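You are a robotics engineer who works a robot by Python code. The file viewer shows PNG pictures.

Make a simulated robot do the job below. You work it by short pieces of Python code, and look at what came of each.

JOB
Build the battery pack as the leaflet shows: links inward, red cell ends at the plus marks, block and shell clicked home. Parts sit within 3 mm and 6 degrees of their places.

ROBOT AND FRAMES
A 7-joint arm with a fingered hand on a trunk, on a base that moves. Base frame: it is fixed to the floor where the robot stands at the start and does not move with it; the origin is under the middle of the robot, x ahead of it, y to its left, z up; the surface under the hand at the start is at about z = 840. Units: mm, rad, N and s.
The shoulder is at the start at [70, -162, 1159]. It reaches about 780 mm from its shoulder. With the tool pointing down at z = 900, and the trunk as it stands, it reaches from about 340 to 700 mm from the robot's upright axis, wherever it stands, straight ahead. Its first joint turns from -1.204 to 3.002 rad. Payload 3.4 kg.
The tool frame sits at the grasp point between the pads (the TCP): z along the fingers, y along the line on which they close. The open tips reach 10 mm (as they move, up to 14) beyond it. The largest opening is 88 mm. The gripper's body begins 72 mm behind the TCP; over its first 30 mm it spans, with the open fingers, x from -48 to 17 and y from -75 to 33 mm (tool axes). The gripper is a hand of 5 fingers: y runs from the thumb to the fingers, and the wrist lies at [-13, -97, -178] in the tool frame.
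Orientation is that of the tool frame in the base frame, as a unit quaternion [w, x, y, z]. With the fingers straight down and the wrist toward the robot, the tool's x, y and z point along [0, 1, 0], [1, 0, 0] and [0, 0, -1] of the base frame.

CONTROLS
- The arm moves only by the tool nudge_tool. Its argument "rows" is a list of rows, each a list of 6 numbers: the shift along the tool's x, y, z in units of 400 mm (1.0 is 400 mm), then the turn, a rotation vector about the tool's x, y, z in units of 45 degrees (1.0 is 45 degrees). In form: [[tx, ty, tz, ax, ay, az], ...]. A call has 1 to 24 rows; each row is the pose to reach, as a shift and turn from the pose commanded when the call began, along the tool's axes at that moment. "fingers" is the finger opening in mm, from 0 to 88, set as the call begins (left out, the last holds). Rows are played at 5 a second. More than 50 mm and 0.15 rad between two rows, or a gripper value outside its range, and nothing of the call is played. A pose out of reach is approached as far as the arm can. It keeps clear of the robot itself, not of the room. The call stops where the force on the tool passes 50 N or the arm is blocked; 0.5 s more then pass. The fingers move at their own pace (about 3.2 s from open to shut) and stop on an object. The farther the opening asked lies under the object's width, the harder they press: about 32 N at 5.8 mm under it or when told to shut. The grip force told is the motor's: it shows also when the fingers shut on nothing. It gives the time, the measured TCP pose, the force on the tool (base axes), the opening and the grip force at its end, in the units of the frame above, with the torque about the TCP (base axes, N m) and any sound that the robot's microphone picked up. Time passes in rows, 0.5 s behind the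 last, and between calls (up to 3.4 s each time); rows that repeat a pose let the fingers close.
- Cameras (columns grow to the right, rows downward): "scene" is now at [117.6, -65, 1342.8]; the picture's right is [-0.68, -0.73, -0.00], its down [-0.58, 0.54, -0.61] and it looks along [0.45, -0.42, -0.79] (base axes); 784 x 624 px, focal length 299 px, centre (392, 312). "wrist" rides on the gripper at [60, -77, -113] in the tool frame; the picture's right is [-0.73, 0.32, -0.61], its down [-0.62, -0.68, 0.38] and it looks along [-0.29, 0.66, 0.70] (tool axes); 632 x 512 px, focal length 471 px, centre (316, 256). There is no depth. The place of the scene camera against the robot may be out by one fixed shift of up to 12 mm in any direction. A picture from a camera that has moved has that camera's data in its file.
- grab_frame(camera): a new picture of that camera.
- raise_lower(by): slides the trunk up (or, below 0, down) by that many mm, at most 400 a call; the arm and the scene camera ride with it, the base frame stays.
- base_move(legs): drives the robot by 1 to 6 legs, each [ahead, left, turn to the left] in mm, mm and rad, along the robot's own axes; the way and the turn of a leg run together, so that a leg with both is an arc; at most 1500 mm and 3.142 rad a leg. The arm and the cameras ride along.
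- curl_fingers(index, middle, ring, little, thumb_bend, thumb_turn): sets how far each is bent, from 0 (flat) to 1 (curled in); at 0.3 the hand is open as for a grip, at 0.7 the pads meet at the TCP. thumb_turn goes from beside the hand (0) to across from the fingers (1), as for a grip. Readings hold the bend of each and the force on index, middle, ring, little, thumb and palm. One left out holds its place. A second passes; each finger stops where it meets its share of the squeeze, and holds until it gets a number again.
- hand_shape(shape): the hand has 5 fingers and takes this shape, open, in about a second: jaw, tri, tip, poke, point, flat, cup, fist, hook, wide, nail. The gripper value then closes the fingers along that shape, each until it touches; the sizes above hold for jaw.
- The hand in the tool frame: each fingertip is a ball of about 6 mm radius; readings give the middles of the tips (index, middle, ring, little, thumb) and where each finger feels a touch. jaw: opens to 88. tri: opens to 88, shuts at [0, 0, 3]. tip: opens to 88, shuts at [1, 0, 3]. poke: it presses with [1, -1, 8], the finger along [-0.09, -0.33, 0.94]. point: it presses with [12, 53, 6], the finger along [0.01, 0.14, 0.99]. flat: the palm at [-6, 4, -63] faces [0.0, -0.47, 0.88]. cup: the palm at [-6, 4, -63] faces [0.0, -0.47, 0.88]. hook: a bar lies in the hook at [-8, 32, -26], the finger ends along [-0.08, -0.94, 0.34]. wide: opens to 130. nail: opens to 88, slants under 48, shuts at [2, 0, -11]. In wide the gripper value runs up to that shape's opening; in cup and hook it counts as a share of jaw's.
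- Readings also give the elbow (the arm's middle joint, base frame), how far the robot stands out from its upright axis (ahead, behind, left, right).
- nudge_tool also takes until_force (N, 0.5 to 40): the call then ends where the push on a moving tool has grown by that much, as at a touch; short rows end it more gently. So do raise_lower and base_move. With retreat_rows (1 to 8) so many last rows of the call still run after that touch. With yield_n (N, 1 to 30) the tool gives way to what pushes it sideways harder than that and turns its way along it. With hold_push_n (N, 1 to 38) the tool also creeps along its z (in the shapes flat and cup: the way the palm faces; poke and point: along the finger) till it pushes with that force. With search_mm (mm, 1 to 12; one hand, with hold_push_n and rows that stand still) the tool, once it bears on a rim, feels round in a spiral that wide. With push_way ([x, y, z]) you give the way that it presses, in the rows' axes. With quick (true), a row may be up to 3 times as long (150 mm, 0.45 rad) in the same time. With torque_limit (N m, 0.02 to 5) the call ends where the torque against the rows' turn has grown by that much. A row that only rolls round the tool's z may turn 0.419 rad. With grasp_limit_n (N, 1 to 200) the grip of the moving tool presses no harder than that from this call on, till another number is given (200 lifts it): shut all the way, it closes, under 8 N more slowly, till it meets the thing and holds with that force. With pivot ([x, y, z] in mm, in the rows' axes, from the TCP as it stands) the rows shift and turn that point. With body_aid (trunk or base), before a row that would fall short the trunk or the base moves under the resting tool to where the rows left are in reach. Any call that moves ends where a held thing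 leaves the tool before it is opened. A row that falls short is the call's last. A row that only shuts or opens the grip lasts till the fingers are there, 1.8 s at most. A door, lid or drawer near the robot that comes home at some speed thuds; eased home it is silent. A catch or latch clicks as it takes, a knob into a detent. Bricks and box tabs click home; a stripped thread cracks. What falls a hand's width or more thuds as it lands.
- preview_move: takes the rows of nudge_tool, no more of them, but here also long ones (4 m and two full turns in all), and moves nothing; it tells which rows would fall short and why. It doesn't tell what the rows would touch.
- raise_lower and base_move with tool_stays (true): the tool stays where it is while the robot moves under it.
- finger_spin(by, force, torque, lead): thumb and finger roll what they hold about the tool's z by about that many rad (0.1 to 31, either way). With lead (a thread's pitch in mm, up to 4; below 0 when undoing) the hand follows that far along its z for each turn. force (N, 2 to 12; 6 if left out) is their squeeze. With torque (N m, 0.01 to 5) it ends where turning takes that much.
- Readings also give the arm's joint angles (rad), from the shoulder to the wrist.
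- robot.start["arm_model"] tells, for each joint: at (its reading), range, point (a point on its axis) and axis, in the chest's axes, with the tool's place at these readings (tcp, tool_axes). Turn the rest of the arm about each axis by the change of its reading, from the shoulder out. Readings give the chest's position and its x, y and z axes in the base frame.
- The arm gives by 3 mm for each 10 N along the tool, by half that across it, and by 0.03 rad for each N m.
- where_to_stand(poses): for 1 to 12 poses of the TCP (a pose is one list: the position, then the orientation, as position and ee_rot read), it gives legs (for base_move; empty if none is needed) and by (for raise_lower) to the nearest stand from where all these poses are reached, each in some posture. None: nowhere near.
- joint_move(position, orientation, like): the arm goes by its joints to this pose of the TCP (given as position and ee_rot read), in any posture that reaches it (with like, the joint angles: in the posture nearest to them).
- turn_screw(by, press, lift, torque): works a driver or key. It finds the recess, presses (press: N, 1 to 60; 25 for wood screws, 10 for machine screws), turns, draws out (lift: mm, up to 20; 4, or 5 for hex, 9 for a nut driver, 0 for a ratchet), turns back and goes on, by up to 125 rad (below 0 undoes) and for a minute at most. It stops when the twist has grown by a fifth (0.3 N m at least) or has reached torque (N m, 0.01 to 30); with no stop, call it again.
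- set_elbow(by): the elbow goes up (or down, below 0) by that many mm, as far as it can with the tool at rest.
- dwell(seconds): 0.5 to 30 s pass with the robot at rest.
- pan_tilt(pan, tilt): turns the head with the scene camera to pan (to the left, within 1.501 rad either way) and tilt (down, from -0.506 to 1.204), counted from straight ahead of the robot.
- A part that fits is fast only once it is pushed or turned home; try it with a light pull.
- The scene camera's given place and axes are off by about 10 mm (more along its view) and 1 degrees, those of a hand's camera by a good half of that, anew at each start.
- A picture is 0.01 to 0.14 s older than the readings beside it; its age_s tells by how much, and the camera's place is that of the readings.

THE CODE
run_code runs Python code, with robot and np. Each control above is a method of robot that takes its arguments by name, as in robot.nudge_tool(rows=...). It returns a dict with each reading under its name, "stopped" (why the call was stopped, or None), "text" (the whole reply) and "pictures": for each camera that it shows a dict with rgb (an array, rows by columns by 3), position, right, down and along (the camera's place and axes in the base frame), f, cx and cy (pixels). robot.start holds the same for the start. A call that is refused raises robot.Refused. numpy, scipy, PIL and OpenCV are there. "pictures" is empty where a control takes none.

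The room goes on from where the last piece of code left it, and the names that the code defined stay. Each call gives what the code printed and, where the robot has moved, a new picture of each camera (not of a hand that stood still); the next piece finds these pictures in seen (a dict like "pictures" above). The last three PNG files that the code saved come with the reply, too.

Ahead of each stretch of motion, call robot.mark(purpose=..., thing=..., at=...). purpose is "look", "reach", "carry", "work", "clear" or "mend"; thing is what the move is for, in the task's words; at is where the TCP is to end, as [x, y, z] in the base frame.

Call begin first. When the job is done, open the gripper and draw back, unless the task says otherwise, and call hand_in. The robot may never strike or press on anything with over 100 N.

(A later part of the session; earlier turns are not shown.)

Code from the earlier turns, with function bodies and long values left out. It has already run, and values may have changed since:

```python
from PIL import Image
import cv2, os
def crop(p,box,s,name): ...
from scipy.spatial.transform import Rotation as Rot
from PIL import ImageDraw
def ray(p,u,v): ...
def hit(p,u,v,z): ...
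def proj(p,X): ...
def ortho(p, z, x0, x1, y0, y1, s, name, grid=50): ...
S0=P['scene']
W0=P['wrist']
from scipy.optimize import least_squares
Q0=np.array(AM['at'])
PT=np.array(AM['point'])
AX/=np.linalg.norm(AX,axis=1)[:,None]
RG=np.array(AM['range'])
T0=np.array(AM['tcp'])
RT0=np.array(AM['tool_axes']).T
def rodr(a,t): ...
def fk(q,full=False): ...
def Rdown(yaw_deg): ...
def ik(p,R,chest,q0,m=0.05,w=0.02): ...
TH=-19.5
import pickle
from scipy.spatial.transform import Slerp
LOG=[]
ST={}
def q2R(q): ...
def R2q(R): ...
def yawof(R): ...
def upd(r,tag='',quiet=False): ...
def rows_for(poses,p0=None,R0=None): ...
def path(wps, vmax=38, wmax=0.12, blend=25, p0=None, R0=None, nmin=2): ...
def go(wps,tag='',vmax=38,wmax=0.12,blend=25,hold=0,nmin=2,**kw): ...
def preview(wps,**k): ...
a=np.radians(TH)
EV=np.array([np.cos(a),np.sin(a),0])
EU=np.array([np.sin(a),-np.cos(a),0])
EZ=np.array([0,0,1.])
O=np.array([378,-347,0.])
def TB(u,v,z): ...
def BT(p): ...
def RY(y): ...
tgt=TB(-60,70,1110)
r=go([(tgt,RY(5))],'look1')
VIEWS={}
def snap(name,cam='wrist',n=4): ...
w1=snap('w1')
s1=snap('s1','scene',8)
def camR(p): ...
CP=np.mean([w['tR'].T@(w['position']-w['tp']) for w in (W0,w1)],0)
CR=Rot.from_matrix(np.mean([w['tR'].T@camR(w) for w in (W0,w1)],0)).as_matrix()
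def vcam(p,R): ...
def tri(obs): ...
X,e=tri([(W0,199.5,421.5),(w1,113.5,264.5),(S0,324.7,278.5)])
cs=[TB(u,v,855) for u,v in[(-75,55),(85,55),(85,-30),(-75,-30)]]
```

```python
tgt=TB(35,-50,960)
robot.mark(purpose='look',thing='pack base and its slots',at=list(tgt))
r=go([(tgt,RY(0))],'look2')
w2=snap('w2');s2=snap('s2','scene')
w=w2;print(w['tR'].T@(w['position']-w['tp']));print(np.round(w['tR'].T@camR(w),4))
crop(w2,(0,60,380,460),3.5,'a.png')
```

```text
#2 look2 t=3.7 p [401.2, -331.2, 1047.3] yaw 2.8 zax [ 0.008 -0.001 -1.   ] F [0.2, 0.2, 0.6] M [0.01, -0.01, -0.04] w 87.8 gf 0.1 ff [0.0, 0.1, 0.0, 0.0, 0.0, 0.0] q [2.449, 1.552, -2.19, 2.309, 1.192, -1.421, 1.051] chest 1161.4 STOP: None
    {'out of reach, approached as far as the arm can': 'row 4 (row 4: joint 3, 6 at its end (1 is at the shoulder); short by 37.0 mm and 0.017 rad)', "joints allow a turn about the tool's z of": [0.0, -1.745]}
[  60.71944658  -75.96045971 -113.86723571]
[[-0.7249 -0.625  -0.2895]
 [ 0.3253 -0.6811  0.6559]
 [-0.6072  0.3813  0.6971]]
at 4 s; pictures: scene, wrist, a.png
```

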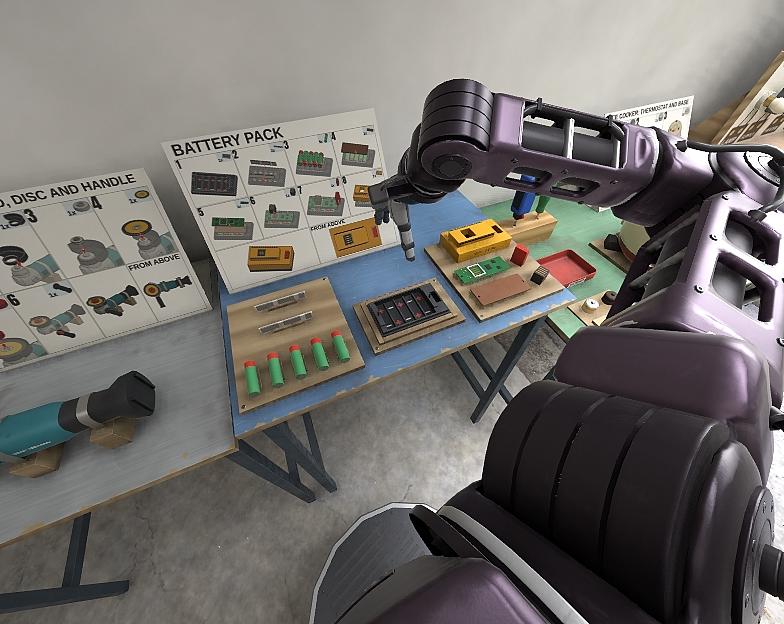

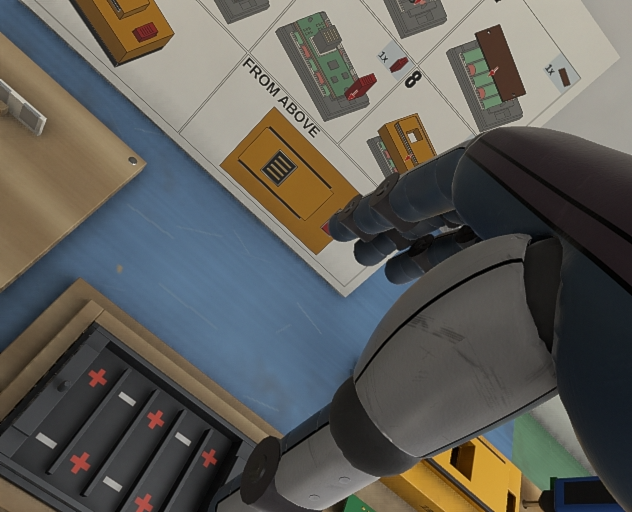

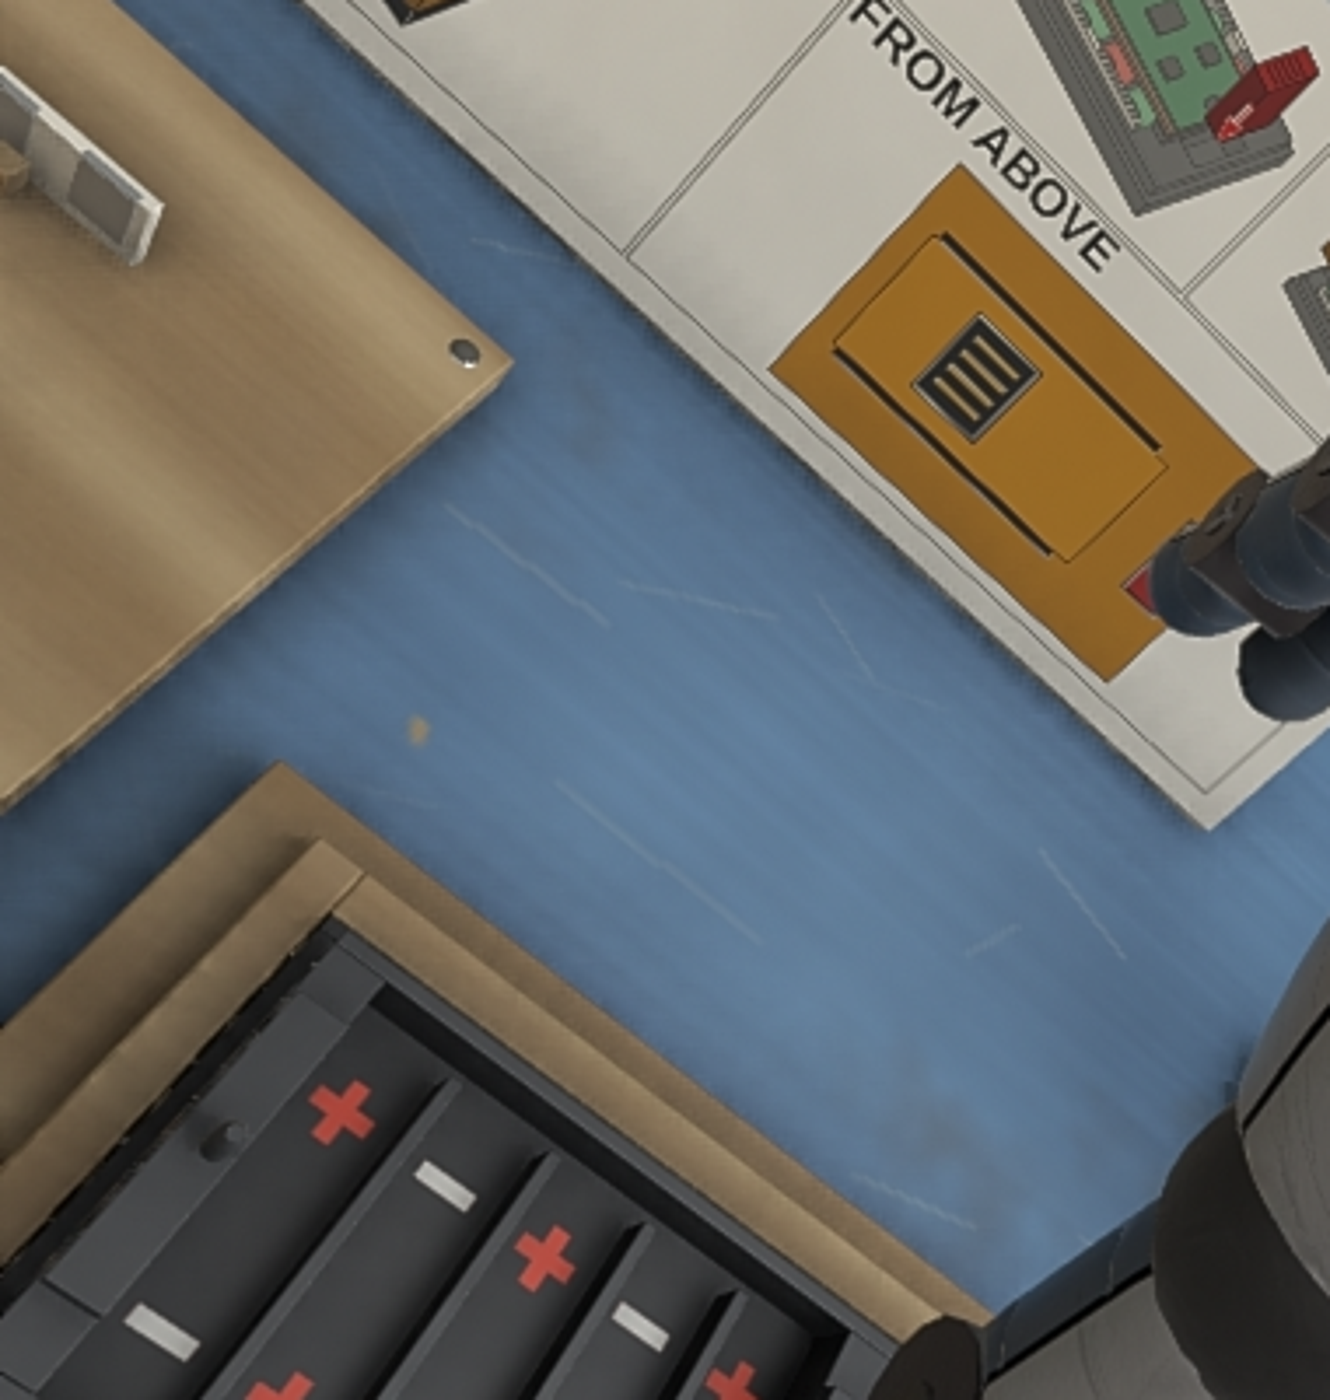

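```python
def fkr(r):
    t,R=fk(np.array(r['joint angles']));C=np.array(r['chest axes']).T
    return C@t+np.array(r['chest position']),C@R
for i,w in zip((0,1,2),(W0,w1,w2)):
    r=LOG[i]['r'];t,R=fkr(r)
    print('meas-fk',np.round(R.T@(w['tp']-t),2),np.round(Rot.from_matrix(R.T@w['tR']).as_rotvec()*1000,1),'cam in fk',np.round(R.T@(w['position']-t),2),np.round(Rot.from_matrix(R.T@camR(w)@CR.T).as_rotvec()*1000,1))
preview([(TB(35,-50,960),RY(0))])
poses=[(TB(-15,40,870),RY(0)),(TB(-15,-30,870),RY(180)),(TB(-15,0,870),RY(90)),(TB(-15,0,870),RY(-90)),(TB(-15,0,950),RY(0)),(TB(-235,140,870),RY(0)),(TB(-310,-25,865),RY(90)),(TB(-270,-25,865),RY(-90)),(TB(215,-30,865),RY(0)),(TB(255,130,880),RY(0))]
print(robot.where_to_stand(poses=[[float(x) for x in list(p)+R2q(R)] for p,R in poses])['text'])
```

```text
meas-fk [-2.61  2.31  1.8 ] [2.5 1.6 1.6] cam in fk [  57.89  -76.86 -111.5 ] [ 2.  -2.   0.7]
meas-fk [-2.    1.56  2.21] [ 2.3 -1.4  2.4] cam in fk [  57.09  -76.86 -111.68] [2.8 2.1 3.3]
meas-fk [-2.6   0.45  0.91] [-0.8  1.   0. ] cam in fk [  58.    -75.61 -112.96] [ 2.9 -1.2 -1. ]
would fall short: row 1, 2, 3, 4 (row 1: joint 6 at its end (1 is at the shoulder); short by 15.0 mm and 0.0 rad; another posture of the arm reaches the last pose; with body_aid the robot looks for a place from which the rows are in reach)
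fingertips at the last pose, as now bent (base frame): [[368.0, -375.0, 958.0], [365.0, -388.0, 957.0], [360.0, -401.0, 960.0], [354.0, -413.0, 976.0], [274.0, -346.0, 959.0]]
legs: []
by: 0.0
at 4 s; pictures: scene, wrist
```

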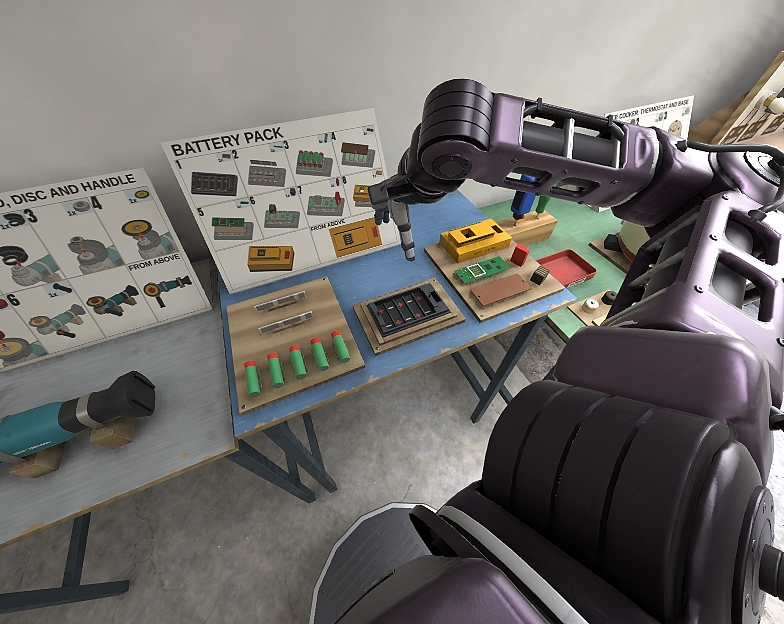

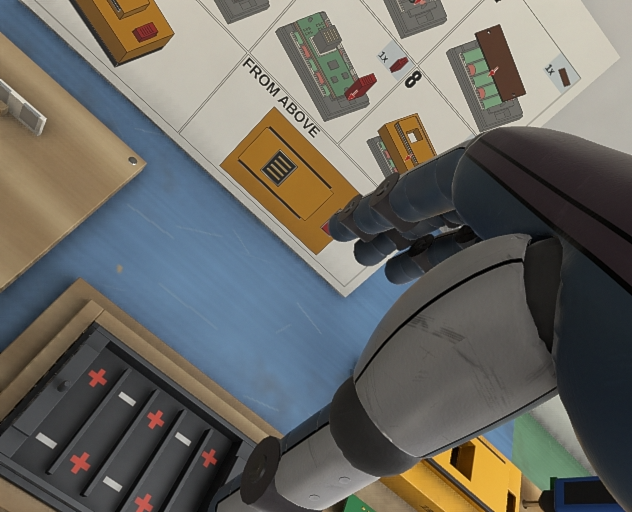

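```python
RGs=RG.copy()
def ikm(p,R,chest,q0):
    mid=RGs.mean(1);half=(RGs[:,1]-RGs[:,0])/2
    def f(q):
        t,Rr=fk(q);m=half-np.abs(q-mid)
        return np.r_[(t+chest-p)/100,Rot.from_matrix(Rr@R.T).as_rotvec(),0.02*np.exp(-m/0.2)]
    s=least_squares(f,q0,method='lm',max_nfev=400)
    q=s.x;return q,np.linalg.norm(s.fun[:6]),(half-np.abs(q-mid)).min(),int((half-np.abs(q-mid)).argmin())+1
qc=np.array(ST['r']['joint angles'])
seqs={'tray+':[(-15,-20,900,y) for y in (0,45,90,135,180)],'tray-':[(-15,-20,900,y) for y in (0,-45,-90,-135,-180)],
 'link':[(-235,140,870,0),(-235,140,920,0)],'cell+':[(-310,-25,865,0),(-310,-25,865,90),(-150,-25,865,90)],'cell-':[(-310,-25,865,-45),(-310,-25,865,-90),(-150,-25,865,-90)],
 'right':[(215,-30,865,0),(215,-30,930,0),(255,130,880,0),(300,0,870,0),(300,0,870,-90)]}
for dz in (0,60,120,180):
    print('dz',dz)
    for k,s in seqs.items():
        q=qc.copy();o=[]
        for u,v,z,y in s:
            q,e,m,j=ikm(TB(u,v,z),RY(y),np.array([0.5,-2.4,1160+dz]),q);o.append('%d:%.2f(j%d)%s'%(y,m,j,'!' if e>0.01 else ''))
        print('  ',k,o,np.round(q,2))
```

```text
dz 0
   tray+ ['0:0.10(j4)', '45:0.32(j4)', '90:0.56(j6)', '135:0.24(j1)', '180:0.12(j6)'] [-0.99  2.38  0.21  1.6   2.53 -1.3  -2.74]
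   tray- ['0:0.10(j4)', '-45:0.13(j4)', '-90:-0.01(j7)', '-135:-0.09(j7)', '-180:-0.17(j7)!'] [-0.98  2.68 -0.15  1.6   2.96 -1.16  3.17]
   link ['0:0.39(j6)', '0:0.37(j6)'] [ 1.8   0.64 -2.14  1.66  1.01 -1.05  1.63]
   cell+ ['0:0.19(j6)', '90:0.64(j4)', '90:0.52(j4)'] [ 1.35  1.25 -1.74  1.99  1.76 -0.71 -0.69]
   cell- ['-45:0.13(j3)', '-90:-0.01(j7)', '-90:-0.15(j7)!'] [ 1.96  0.32 -2.6   1.89  1.8  -1.27  3.15]
   right ['0:0.60(j2)', '0:0.48(j2)', '0:0.81(j6)', '0:0.69(j2)', '-90:0.55(j6)'] [-0.52  1.98 -0.49  1.53  1.33 -0.87  2.22]
dz 60
   tray+ ['0:0.19(j4)', '45:0.41(j4)', '90:0.60(j6)', '135:0.20(j6)', '180:0.02(j6)'] [ 1.79  0.96 -2.46  1.52  2.22 -1.39 -2.57]
   tray- ['0:0.19(j4)', '-45:-0.05(j6)', '-90:-0.06(j7)', '-135:-0.25(j7)!', '-180:-0.36(j7)!'] [ 1.92  0.74 -2.88  1.44  2.61 -1.26  3.36]
   link ['0:0.43(j6)', '0:0.40(j6)'] [ 1.63  0.62 -2.1   1.59  0.86 -1.01  1.68]
   cell+ ['0:0.16(j6)', '90:0.75(j4)', '90:0.63(j4)'] [ 1.12  1.19 -1.66  1.88  1.72 -0.61 -0.78]
   cell- ['-45:0.11(j6)', '-90:-0.04(j7)', '-90:-0.19(j7)!'] [ 1.77  0.32 -2.57  1.78  1.68 -1.27  3.19]
   right ['0:0.75(j2)', '0:0.59(j2)', '0:0.86(j6)', '0:0.36(j3)', '-90:0.32(j1)'] [-0.83  1.75 -0.06  1.42  1.13 -0.98  2.23]
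dz 120
   tray+ ['0:0.34(j4)', '45:0.54(j4)', '90:0.67(j6)', '135:0.29(j6)', '180:0.10(j6)'] [ 1.57  0.91 -2.37  1.38  2.19 -1.31 -2.63]
   tray- ['0:0.34(j4)', '-45:0.01(j6)', '-90:-0.07(j7)', '-135:-0.23(j7)!', '-180:-0.32(j7)!'] [ 1.72  0.7  -2.84  1.32  2.64 -1.17  3.32]
   link ['0:0.50(j6)', '0:0.44(j6)'] [ 1.44  0.59 -2.04  1.48  0.74 -0.97  1.7 ]
   cell+ ['0:0.16(j6)', '90:0.14(j3)', '90:0.78(j7)'] [ 0.99  1.09 -1.66  1.73 -1.38  0.51  2.23]
   cell- ['-45:0.10(j6)', '-90:-0.03(j7)', '-90:-0.19(j7)!'] [ 1.49  0.41 -2.37  1.63  1.47 -1.4   3.19]
   right ['0:0.10(j3)', '0:0.74(j2)', '0:0.60(j4)', '0:1.02(j2)', '-90:0.43(j6)'] [ 1.07  1.42 -1.93  1.26  1.01 -0.98  2.21]
dz 180
   tray+ ['0:0.51(j6)', '45:0.72(j4)', '90:0.68(j6)', '135:0.33(j6)', '180:0.15(j6)'] [ 1.35  0.82 -2.29  1.19  2.2  -1.26 -2.72]
   tray- ['0:0.51(j6)', '-45:0.08(j6)', '-90:-0.05(j7)', '-135:-0.20(j7)!', '-180:-0.28(j7)!'] [ 1.5   0.64 -2.78  1.14  2.68 -1.13  3.28]
   link ['0:0.59(j6)', '0:0.51(j6)'] [ 1.26  0.54 -1.95  1.31  0.62 -0.91  1.69]
   cell+ ['0:0.20(j6)', '90:0.54(j7)', '90:0.94(j6)'] [ 0.81  0.98 -1.57  1.53 -1.29  0.47  2.02]
   cell- ['-45:0.11(j6)', '-90:0.02(j6)', '-90:-0.14(j7)!'] [ 1.26  0.4  -2.23  1.43  1.32 -1.42  3.14]
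   right ['0:0.04(j2)', '0:0.11(j3)', '0:-0.40(j1)!', '0:-0.00(j1)', '-90:-0.21(j1)!'] [ 3.17  2.48 -2.68  1.05 -0.06 -1.25  1.39]
at 4 s; pictures: none, as the robot has not moved
```

```python
tgt=TB(35,-50,960)
robot.mark(purpose='look',thing='pack base and its slots',at=list(tgt))
r=upd(robot.raise_lower(by=150,tool_stays=True),'trunk')
def pv(wps,**k):
    poses=path(wps,**k)
    if len(poses)>24: poses=[poses[int(i)] for i in np.linspace(0,len(poses)-1,24)]
    t=robot.preview_move(rows=rows_for(poses))['text']
    t='\n'.join(l for l in t.split('\n') if not l.startswith('fingertips'))
    return t
t=pv([(tgt,RY(0))]);print(t)
if 'fall short: row' not in t:
    r=go([(tgt,RY(0))],'look3')
    w3=snap('w3');s3=snap('s3','scene')
    crop(w3,(0,60,380,460),3.5,'a.png')
```

```text
#3 trunk t=4.2 p [401.3, -331.4, 1047.6] yaw 2.8 zax [ 0.004  0.001 -1.   ] F [0.4, 0.0, -0.5] M [-0.01, 0.0, 0.02] w 87.8 gf 0.1 ff [0.0, 0.0, 0.0, 0.0, 0.0, 0.0] q [2.449, 1.55, -2.19, 2.307, 1.194, -1.422, 1.051] chest 1161.4 STOP: None
    {'out of reach, approached as far as the arm can': 'row 1'}
would fall short: row 1, 2, 3, 4 (row 1: joint 6 at its end (1 is at the shoulder); short by 15.0 mm and 0.0 rad; another posture of the arm reaches the last pose; with body_aid the robot looks for a place from which the rows are in reach)
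at 4 s; pictures: scene, wrist
```

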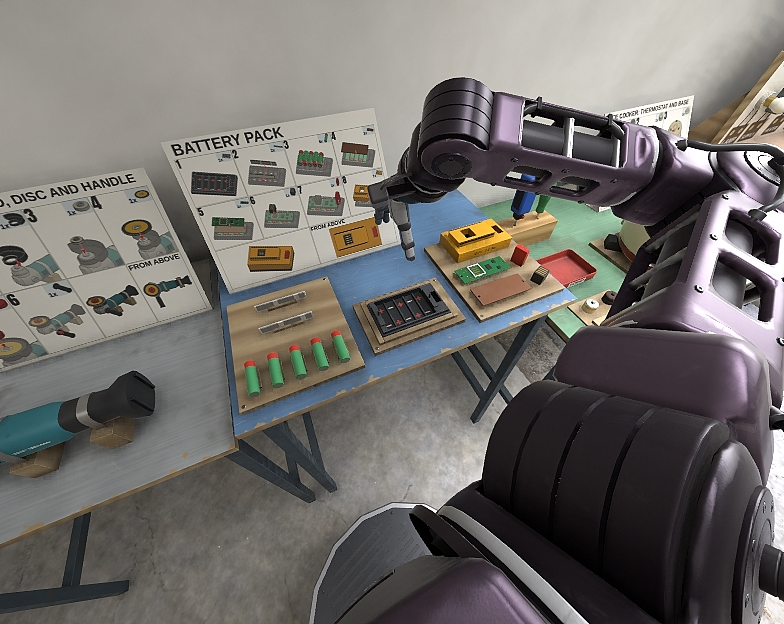

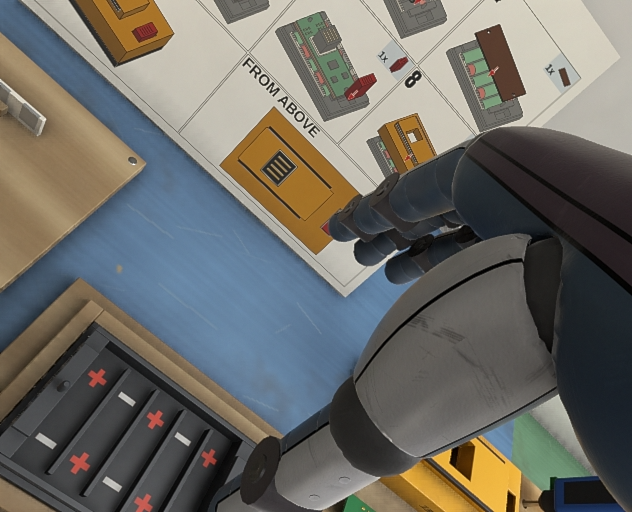

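```python
print(ST['r']['elbow'],BT(ST['p']))
def viewpose(X,R,px,dist):
    c=vcam(np.zeros(3),R);d=ray(c,*px);return X-d*dist-c['position']
cs=[TB(u,v,860) for u,v in[(-75,55),(85,55),(85,-30),(-75,-30)]]
for yaw in (0,15,30,45,60,90):
    p=viewpose(TB(0,12,855),RY(yaw),(190,255),255)
    print(yaw,np.round(BT(p)),np.round(proj(vcam(p,RY(yaw)),cs)).tolist(),pv([(p,RY(yaw))]))
# null space scan
SH=PT[1].copy()
def allik(p,R,chest,n=72):
    # returns list of (swivel, q) in all branches, via numerical solve of two spherical joints
    W=p+R@(RT0.T@(PT[5]-T0))-chest
    from scipy.optimize import brentq
    def wr(q4): return PT[3]+rodr(AX[3],q4-Q0[3])@(PT[5]-PT[3])
    d=np.linalg.norm(W-SH)
    try: q4=brentq(lambda x:np.linalg.norm(wr(x)-SH)-d,0.3,2.9)
    except Exception: return []
    a=(wr(q4)-SH)/d;b=(W-SH)/d
    Rb=Rot.align_vectors([b],[a])[0].as_matrix()
    def dec(M,a1,a2,a3):
        A=a1@a3-(a1@a2)*(a2@a3);B=a1@np.cross(a2,a3);C=a1@M@a3-(a1@a2)*(a2@a3)
        ph=np.arctan2(B,A);c=np.clip(C/np.hypot(A,B),-1,1);out=[]
        for t2 in (ph+np.arccos(c),ph-np.arccos(c)):
            R2=rodr(a2,t2);x=R2@a3;y=M@a3
            t1=np.arctan2(a1@np.cross(x,y),x@y-(x@a1)*(y@a1))
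            R3=R2.T@rodr(a1,t1).T@M;t3=Rot.from_matrix(R3).as_rotvec()@a3
            out.append(np.array([t1,t2,t3]))
        return out
    res=[];mid=RG.mean(1)
    for sw in np.linspace(-np.pi,np.pi,n,endpoint=False):
        Rs=rodr(b,sw)@Rb;el=SH+Rs@(PT[3]-SH)+chest
        Rw=(Rs@rodr(AX[3],q4-Q0[3])).T@R@RT0.T
        for s in dec(Rs,*AX[:3]):
            for w in dec(Rw,*AX[4:]):
                q=np.r_[s+Q0[:3],q4,w+Q0[4:]];q=(q-mid+np.pi)%(2*np.pi)-np.pi+mid
                m=np.minimum(q-RG[:,0],RG[:,1]-q)
                res.append((sw,q,m.min(),int(m.argmin())+1,el))
    return res
for sw,q,m,j,el in allik(ST['p'],ST['R'],np.array(ST['r']['chest position']),36):
    if m>-0.15: print(round(sw,2),np.round(q,2),round(m,2),j,np.round(el))
```

```text
[102.6, -470.4, 1172.4] [ -22.48290708   16.75615974 1047.6       ]
0 [ 37. -50. 953.] [[121.0, 108.0], [336.0, 290.0], [287.0, 411.0], [-2.0, 206.0]] would fall short: row 1 (row 1: joint 6 at its end (1 is at the shoulder); short by 16.0 mm and 0.0 rad; another posture of the arm reaches the last pose; with body_aid the robot looks for a place from which the rows are in reach)
15 [ 52. -38. 953.] [[160.0, 110.0], [335.0, 327.0], [250.0, 435.0], [17.0, 164.0]] every row is in reach
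30 [ 63. -23. 953.] [[197.0, 121.0], [324.0, 363.0], [202.0, 448.0], [47.0, 134.0]] every row is in reach
45 [ 70.  -6. 953.] [[231.0, 137.0], [303.0, 396.0], [145.0, 446.0], [84.0, 116.0]] every row is in reach
60 [ 72.  13. 953.] [[261.0, 160.0], [272.0, 424.0], [86.0, 426.0], [124.0, 109.0]] every row is in reach
90 [ 62.  49. 953.] [[304.0, 215.0], [177.0, 450.0], [-9.0, 335.0], [200.0, 122.0]] every row is in reach
-3.14 [ 1.8  -0.43  1.54  2.3   1.98  1.54  1.54] -0.12 6 [ 353.  -58. 1230.]
-3.14 [ 1.8  -0.43  1.54  2.3  -1.16 -1.54 -1.6 ] -0.12 6 [ 353.  -58. 1230.]
-2.97 [ 1.96 -0.43  1.7   2.3   1.94  1.38  1.48] -0.02 2 [ 341.  -60. 1270.]
-2.97 [ 1.96 -0.43  1.7   2.3  -1.2  -1.38 -1.66] -0.02 2 [ 341.  -60. 1270.]
-2.79 [ 2.12 -0.4   1.86  2.3   1.91  1.22  1.42] 0.01 2 [ 325.  -68. 1309.]
-2.79 [ 2.12 -0.4   1.86  2.3  -1.23 -1.22 -1.72] 0.01 2 [ 325.  -68. 1309.]
-2.62 [ 2.27 -0.34  2.01  2.3   1.89  1.07  1.36] 0.06 2 [ 307.  -82. 1345.]
-2.62 [ 2.27 -0.34  2.01  2.3  -1.25 -1.07 -1.78] 0.06 2 [ 307.  -82. 1345.]
-2.44 [ 2.4  -0.27  2.14  2.3   1.87  0.91  1.3 ] 0.13 2 [ 285. -102. 1376.]
-2.44 [ 2.4  -0.27  2.14  2.3  -1.27 -0.91 -1.84] 0.13 2 [ 285. -102. 1376.]
-2.27 [ 2.52 -0.18  2.27  2.3   1.88  0.74  1.23] 0.21 4 [ 262. -126. 1402.]
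-2.27 [ 2.52 -0.18  2.27  2.3  -1.27 -0.74 -1.91] 0.21 4 [ 262. -126. 1402.]
-2.09 [ 2.63 -0.08  2.38  2.3   1.9   0.58  1.14] 0.19 3 [ 238. -155. 1422.]
-2.09 [ 2.63 -0.08  2.38  2.3  -1.25 -0.58 -2.  ] 0.19 3 [ 238. -155. 1422.]
-1.92 [2.73 0.03 2.47 2.3  1.95 0.43 1.02] 0.09 3 [ 213. -187. 1435.]
-1.92 [ 2.73  0.03  2.47  2.3  -1.19 -0.43 -2.12] 0.09 3 [ 213. -187. 1435.]
-1.75 [2.81 0.14 2.56 2.3  2.12 0.27 0.8 ] 0.0 3 [ 189. -221. 1441.]
-1.75 [ 2.81  0.14  2.56  2.3  -1.03 -0.27 -2.34] 0.0 3 [ 189. -221. 1441.]
-1.57 [2.89 0.27 2.64 2.3  2.64 0.15 0.23] -0.07 3 [ 166. -257. 1441.]
-1.57 [ 2.89  0.27  2.64  2.3  -0.51 -0.15 -2.91] -0.07 3 [ 166. -257. 1441.]
-1.4 [ 2.96  0.4   2.71  2.3  -2.57  0.16 -0.91] -0.15 3 [ 145. -293. 1432.]
-1.4 [ 2.96  0.4   2.71  2.3   0.57 -0.16  2.23] -0.15 3 [ 145. -293. 1432.]
-1.22 [-0.12  2.6  -0.36  2.3  -2.09  0.29 -1.44] -0.04 2 [ 126. -328. 1417.]
-1.22 [-0.12  2.6  -0.36  2.3   1.05 -0.29  1.7 ] -0.04 2 [ 126. -328. 1417.]
-1.05 [-0.06  2.47 -0.3   2.3  -1.95  0.44 -1.65] 0.1 2 [ 110. -361. 1396.]
-1.05 [-0.06  2.47 -0.3   2.3   1.19 -0.44  1.49] 0.1 2 [ 110. -361. 1396.]
-0.87 [-0.    2.32 -0.25  2.3  -1.89  0.6  -1.76] 0.21 4 [  98. -391. 1369.]
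-0.87 [-0.    2.32 -0.25  2.3   1.25 -0.6   1.38] 0.21 4 [  98. -391. 1369.]
-0.7 [ 0.05  2.18 -0.19  2.3  -1.87  0.76 -1.85] 0.21 4 [  89. -418. 1336.]
-0.7 [ 0.05  2.18 -0.19  2.3   1.27 -0.76  1.29] 0.21 4 [  89. -418. 1336.]
-0.52 [ 0.09  2.04 -0.13  2.3  -1.87  0.92 -1.91] 0.21 4 [  85. -439. 1300.]
-0.52 [ 0.09  2.04 -0.13  2.3   1.27 -0.92  1.23] 0.21 4 [  85. -439. 1300.]
-0.35 [ 0.13  1.89 -0.08  2.3  -1.89  1.08 -1.98] 0.21 4 [  85. -456. 1260.]
-0.35 [ 0.13  1.89 -0.08  2.3   1.25 -1.08  1.17] 0.21 4 [  85. -456. 1260.]
-0.17 [ 0.16  1.74 -0.01  2.3  -1.91  1.24 -2.03] 0.18 6 [  89. -466. 1219.]
-0.17 [ 0.16  1.74 -0.01  2.3   1.23 -1.24  1.11] 0.18 6 [  89. -466. 1219.]
0.0 [-0.05  1.6   0.3   2.3  -1.94  1.4  -2.1 ] 0.02 6 [  97. -470. 1178.]
0.0 [-0.05  1.6   0.3   2.3   1.2  -1.4   1.05] 0.02 6 [  97. -470. 1178.]
0.17 [ 0.37  1.45 -0.03  2.3  -1.98  1.55 -2.16] -0.14 6 [ 109. -469. 1137.]
0.17 [ 0.37  1.45 -0.03  2.3   1.16 -1.55  0.98] -0.14 6 [ 109. -469. 1137.]
at 4 s; pictures: scene, wrist
```

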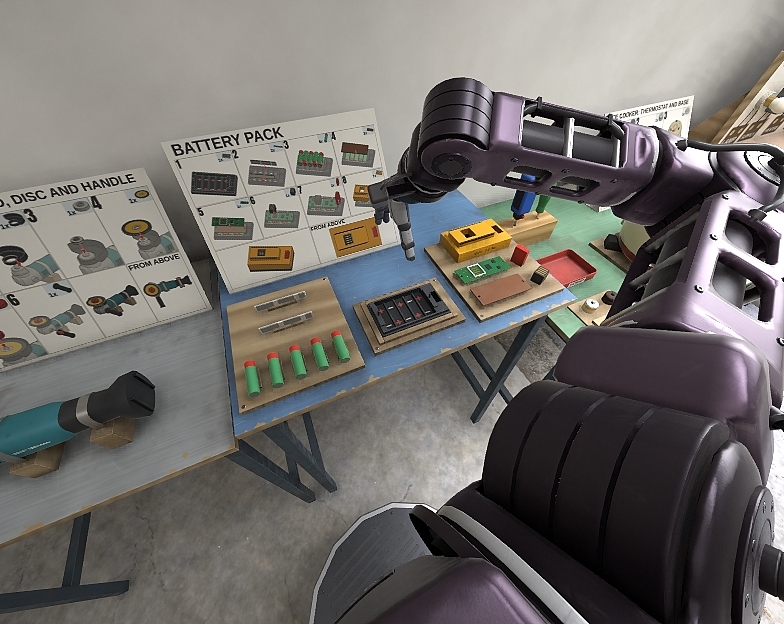

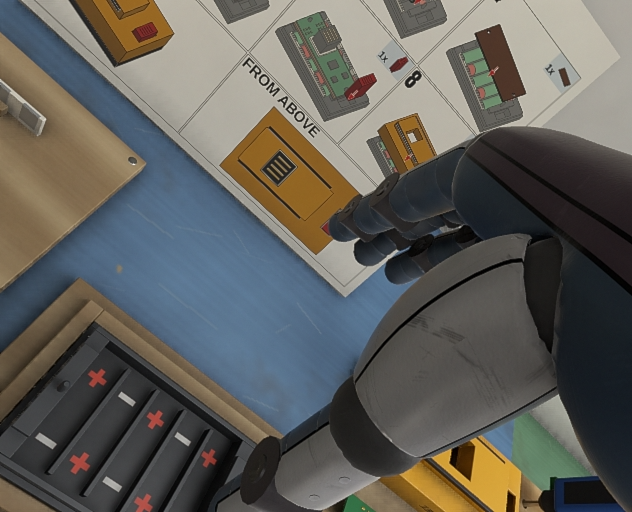

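```python
def best(p,R,dz,sb='A',wb=None,n=48):
    c=[x for x in allik(p,R,np.array([0.5,-2.4,1160+dz]),n) if (x[1][1]<1.45)==(sb=='A') and (sb!='A' or x[1][2]<0.8) and (wb is None or np.sign(x[1][5])==wb) and x[4][2]>1000 and x[4][1]<-120]
    if not c: return None
    return max(c,key=lambda x:x[2])
PS={'tray0':(-15,-20,880,0),'tray0hi':(-15,0,950,0),'tray90':(-15,10,880,90),'tray180':(-15,-25,880,180),'tray180c':(-15,10,880,180),'tray-90':(-15,10,880,-90),'link':(-235,135,870,0),'cell90':(-310,-25,865,90),'cell0':(-190,-25,865,0),'cell180':(-190,-25,865,180),'cell-90':(-190,-25,865,-90),'sheet':(215,-30,870,0),'shell':(255,130,880,0),'btn-90':(310,40,890,-90),'btn90':(310,40,890,90)}
for k,(u,v,z,y) in PS.items():
    s='%9s'%k
    for sb,dz in (('B',0),('A',0),('A',80),('A',150),('A',200)):
        s+=' |'
        for wb in(-1,1):
            b=best(TB(u,v,z),RY(y),dz,sb,wb)
            s+=' %5.2f j%d'%(b[2],b[3]) if b else '    --   '
    b=best(TB(u,v,z),RY(y),150,'A',-1)
    print(s,np.round(b[1],1) if b else '')
```

```text
tray0 |  0.12 j4  0.12 j4 |  0.12 j4  0.12 j4 |  0.29 j4  0.09 j5 |  0.49 j4 -0.03 j5 |  0.57 j6 -0.07 j5 [ 1.   1.3 -2.   2.   0.  -0.9  1.9]
  tray0hi |  0.13 j4  0.13 j4 |  0.05 j6  0.05 j6 |  0.21 j4  0.21 j4 |  0.35 j4  0.12 j5 |  0.49 j4  0.02 j5 [ 1.1  1.4 -1.8  2.2  0.3 -0.9  1.7]
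   tray90 |  0.43 j6  0.43 j6 |  0.34 j6  0.34 j6 |  0.60 j6  0.60 j6 |  0.63 j6  0.69 j6 |  0.61 j6  0.72 j6 [ 0.7  1.2 -1.3  1.4  2.2 -0.8 -1.6]
  tray180 |  0.11 j1  0.11 j1 | -0.05 j6 -0.05 j6 |  0.10 j3  0.10 j3 |  0.15 j3  0.15 j3 |  0.18 j7  0.18 j3 [ 1.4  0.8 -2.4  1.3  2.3 -1.2 -2.7]
 tray180c |  0.03 j1  0.03 j1 | -0.07 j6 -0.07 j6 |  0.06 j6  0.06 j6 |  0.11 j6  0.11 j6 |  0.06 j6  0.09 j6 [ 1.4  0.7 -2.4  1.   2.4 -1.3 -2.9]
  tray-90 |  0.06 j7  0.08 j6 | -0.04 j3 -0.04 j3 |  0.02 j6  0.02 j6 |  0.02 j7  0.09 j3 |  0.07 j7  0.17 j6 [ 1.4  0.8 -2.3  1.6  1.2 -1.4  3. ]
     link | -0.12 j2 -0.12 j2 |  0.38 j6  0.38 j6 |  0.44 j6  0.43 j5 |  0.52 j6  0.37 j3 |  0.62 j3  0.34 j3 [ 1.2  0.5 -1.9  1.3  0.6 -0.9  1.7]
   cell90 | -0.11 j1 -0.11 j1 |  0.64 j4  0.15 j7 |  0.77 j3  0.31 j7 |  0.87 j3  0.46 j6 |  0.94 j6  0.60 j6 [ 1.   0.6 -1.7  1.5  1.4 -0.5 -0.4]
    cell0 | -0.03 j1 -0.03 j1 |  0.08 j6  0.08 j6 |  0.11 j3  0.11 j3 |  0.18 j6  0.02 j5 |  0.35 j6  0.03 j5 [-0.1 -0.1 -0.   2.  -0.3 -1.2  0.4]
  cell180 | -0.14 j2 -0.14 j2 |  0.11 j6  0.11 j6 |  0.18 j3  0.18 j3 |  0.18 j6  0.18 j6 |  0.18 j3  0.18 j3 [ 1.3  0.4 -2.3  1.1  2.3 -1.2 -2.5]
  cell-90 | -0.22 j1 -0.22 j1 | -0.08 j7  0.06 j3 | -0.05 j7  0.08 j3 | -0.09 j7  0.09 j6 | -0.09 j7  0.10 j3 [ 1.4  0.2 -2.4  1.4  1.6 -1.3 -3.1]
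    sheet |  0.59 j2  0.59 j2 |    --       --    |  0.47 j6  0.03 j7 |  0.58 j1  0.30 j7 |  0.70 j6  0.93 j5 [-0.6  0.7  0.6  1.5  1.  -0.8 -0.2]
    shell |  0.80 j6  0.27 j1 |  0.66 j6  0.20 j6 |  0.80 j4  0.56 j7 |  0.27 j4  0.27 j4 |    --       --    [ 0.7  1.  -1.2  0.3  2.4 -0.6 -1. ]
   btn-90 |  0.49 j6  0.49 j6 | -0.13 j6 -0.13 j6 |  0.34 j6  0.34 j6 |  0.49 j6  0.49 j6 |  0.61 j6  0.61 j6 [ 1.   1.3 -1.9  1.   1.2 -0.9  2. ]
    btn90 |    --       --    |    --       --    |    --       --    |    --       --    |    --       --
at 4 s; pictures: none, as the robot has not moved
```

```python
def gop(wps,tag='',**k):
    pk={a:k[a] for a in('vmax','wmax','blend') if a in k}
    t=pv(wps,**pk)
    if 'every row is in reach' not in t:
        print('PREVIEW:',t);raise RuntimeError('not in reach')
    r=go(wps,tag,**k)
    if r['stopped'] and 'until_force' not in k: raise RuntimeError('stopped: '+str(r['stopped']))
    return r
tgt=TB(63,-23,953)
robot.mark(purpose='look',thing='pack base and its slots',at=list(tgt))
r=gop([(tgt,RY(30))],'look3')
w3=snap('w3')
r=upd(robot.raise_lower(by=150,tool_stays=True),'trunk')
w4=snap('w4');s4=snap('s4','scene')
crop(w4,(0,80,380,480),3.5,'a.png')
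```

```text
#4 look3 t=6.5 p [337.1, -398.8, 953.5] yaw 30.1 zax [-0.001 -0.002 -1.   ] F [-0.7, -0.2, 0.4] M [-0.01, 0.0, -0.02] w 87.8 gf 0.1 ff [0.1, 0.0, 0.0, 0.0, 0.0, 0.0] q [2.117, 2.004, -2.03, 2.175, 1.395, -1.087, 0.03] chest 1162.3 STOP: None
    {"joints allow a turn about the tool's z of": [0.873, -1.222]}
#5 trunk t=9.2 p [337.1, -400.0, 952.5] yaw 30.1 zax [-0.001 -0.002 -1.   ] F [-0.1, -0.1, 0.3] M [0.03, -0.01, -0.01] w 87.8 gf 0.0 ff [0.1, 0.0, 0.1, 0.0, 0.1, 0.0] q [1.993, 1.838, -2.566, 1.97, 1.075, -0.449, 0.195] chest 1309.9 STOP: None
at 9 s; pictures: scene, wrist, a.png
```

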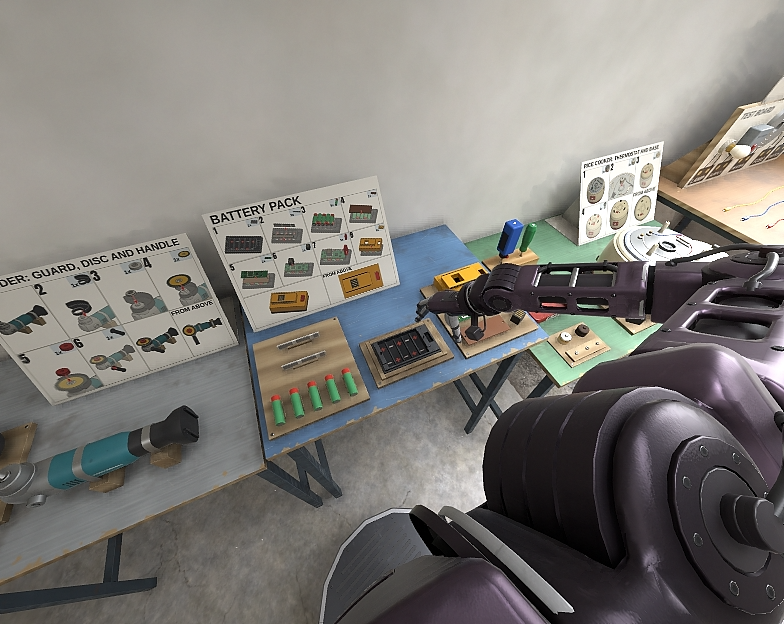

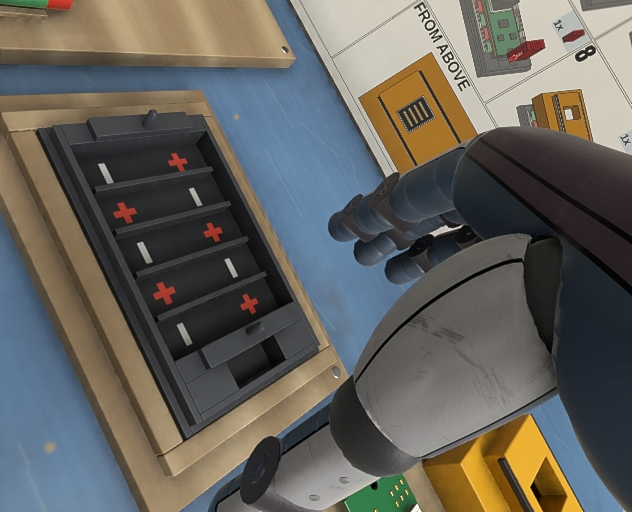

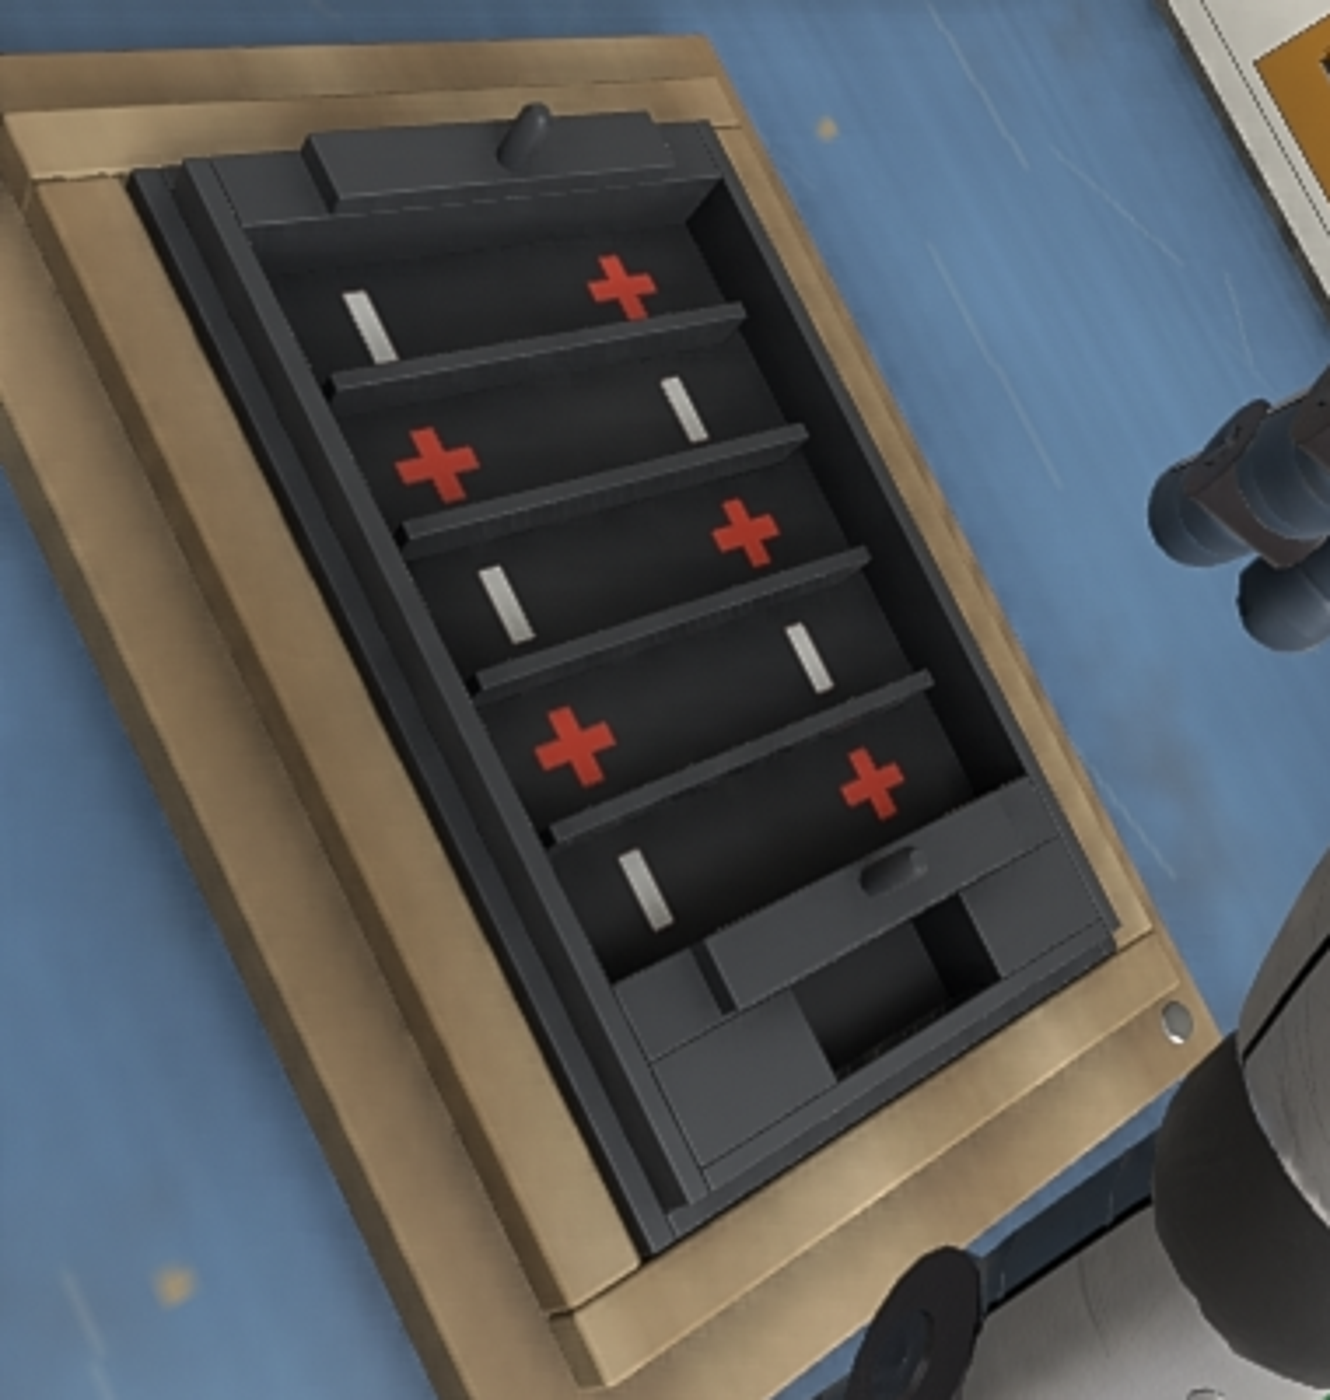

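```python
print(ST['r']['elbow'])
def zoom(p,box,s,name,gamma=1.0,gain=1.0,pts=None,lines=None,tick=10):
    a=p['rgb'].astype(np.float32)/255
    a=(np.clip(gain*a**gamma,0,1)*255).astype(np.uint8)
    im=Image.fromarray(a).crop(box);im=im.resize((int(im.width*s),int(im.height*s)),Image.BICUBIC)
    d=ImageDraw.Draw(im,'RGBA')
    if tick:
        for x in range((box[0]//tick+1)*tick,box[2],tick):
            d.line([((x-box[0])*s,0),((x-box[0])*s,8)],fill=(255,255,0));d.text(((x-box[0])*s-8,9),str(x),fill=(255,255,0))
        for y in range((box[1]//tick+1)*tick,box[3],tick):
            d.line([(0,(y-box[1])*s),(8,(y-box[1])*s)],fill=(255,255,0));d.text((10,(y-box[1])*s-5),str(y),fill=(255,255,0))
    f=lambda q:((q[0]-box[0])*s,(q[1]-box[1])*s)
    for q in (pts if pts is not None else []):
        x,y=f(q);d.line([(x-5,y),(x+5,y)],fill=(0,255,255));d.line([(x,y-5),(x,y+5)],fill=(0,255,255))
    for l in (lines or []):
        col=(0,255,0,170)
        if isinstance(l,dict): col=l['c'];l=l['l']
        d.line([f(q) for q in l],fill=col)
    im.save(name)
def cent(p,u,v,kind,r=14):
    a=p['rgb'].astype(np.float32)
    x0,y0=max(0,int(u-r)),max(0,int(v-r));w=a[y0:int(v+r)+1,x0:int(u+r)+1]
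    if kind=='red': m=w[...,0]-w[...,1]
    elif kind=='white': m=w.min(2)
    elif kind=='tan': m=w[...,0]-w[...,2]
    elif kind=='dark': m=-w.mean(2)
    elif kind=='grey': m=w[...,2]-w[...,0]
    lo=np.median(np.r_[m[0],m[-1],m[:,0],m[:,-1]]);cy,cx=int(v)-y0,int(u)-x0
    hi=m[max(0,cy-2):cy+3,max(0,cx-2):cx+3].max()
    g=np.clip(((m-lo)/(hi-lo+1e-6)-.2)/.5,0,1)
    n,lab=cv2.connectedComponents((g>0.05).astype(np.uint8))
    sub=lab[max(0,cy-2):cy+3,max(0,cx-2):cx+3];sub=sub[sub>0]
    if not len(sub): return None
    g=g*(lab==np.bincount(sub).argmax())
    Y,X=np.mgrid[:g.shape[0],:g.shape[1]]
    return (float((g*X).sum()/g.sum()+x0+.5),float((g*Y).sum()/g.sum()+y0+.5))
zoom(w4,(20,95,260,265),6,'a.png',0.6,1.5)
zoom(w4,(130,260,350,450),6,'b.png',0.6,1.5)
zoom(w2,(0,310,260,512),5.5,'c.png',0.6,1.5)
```

```text
[20.2, -463.4, 1260.1]
at 9 s; pictures: a.png, b.png, c.png
```

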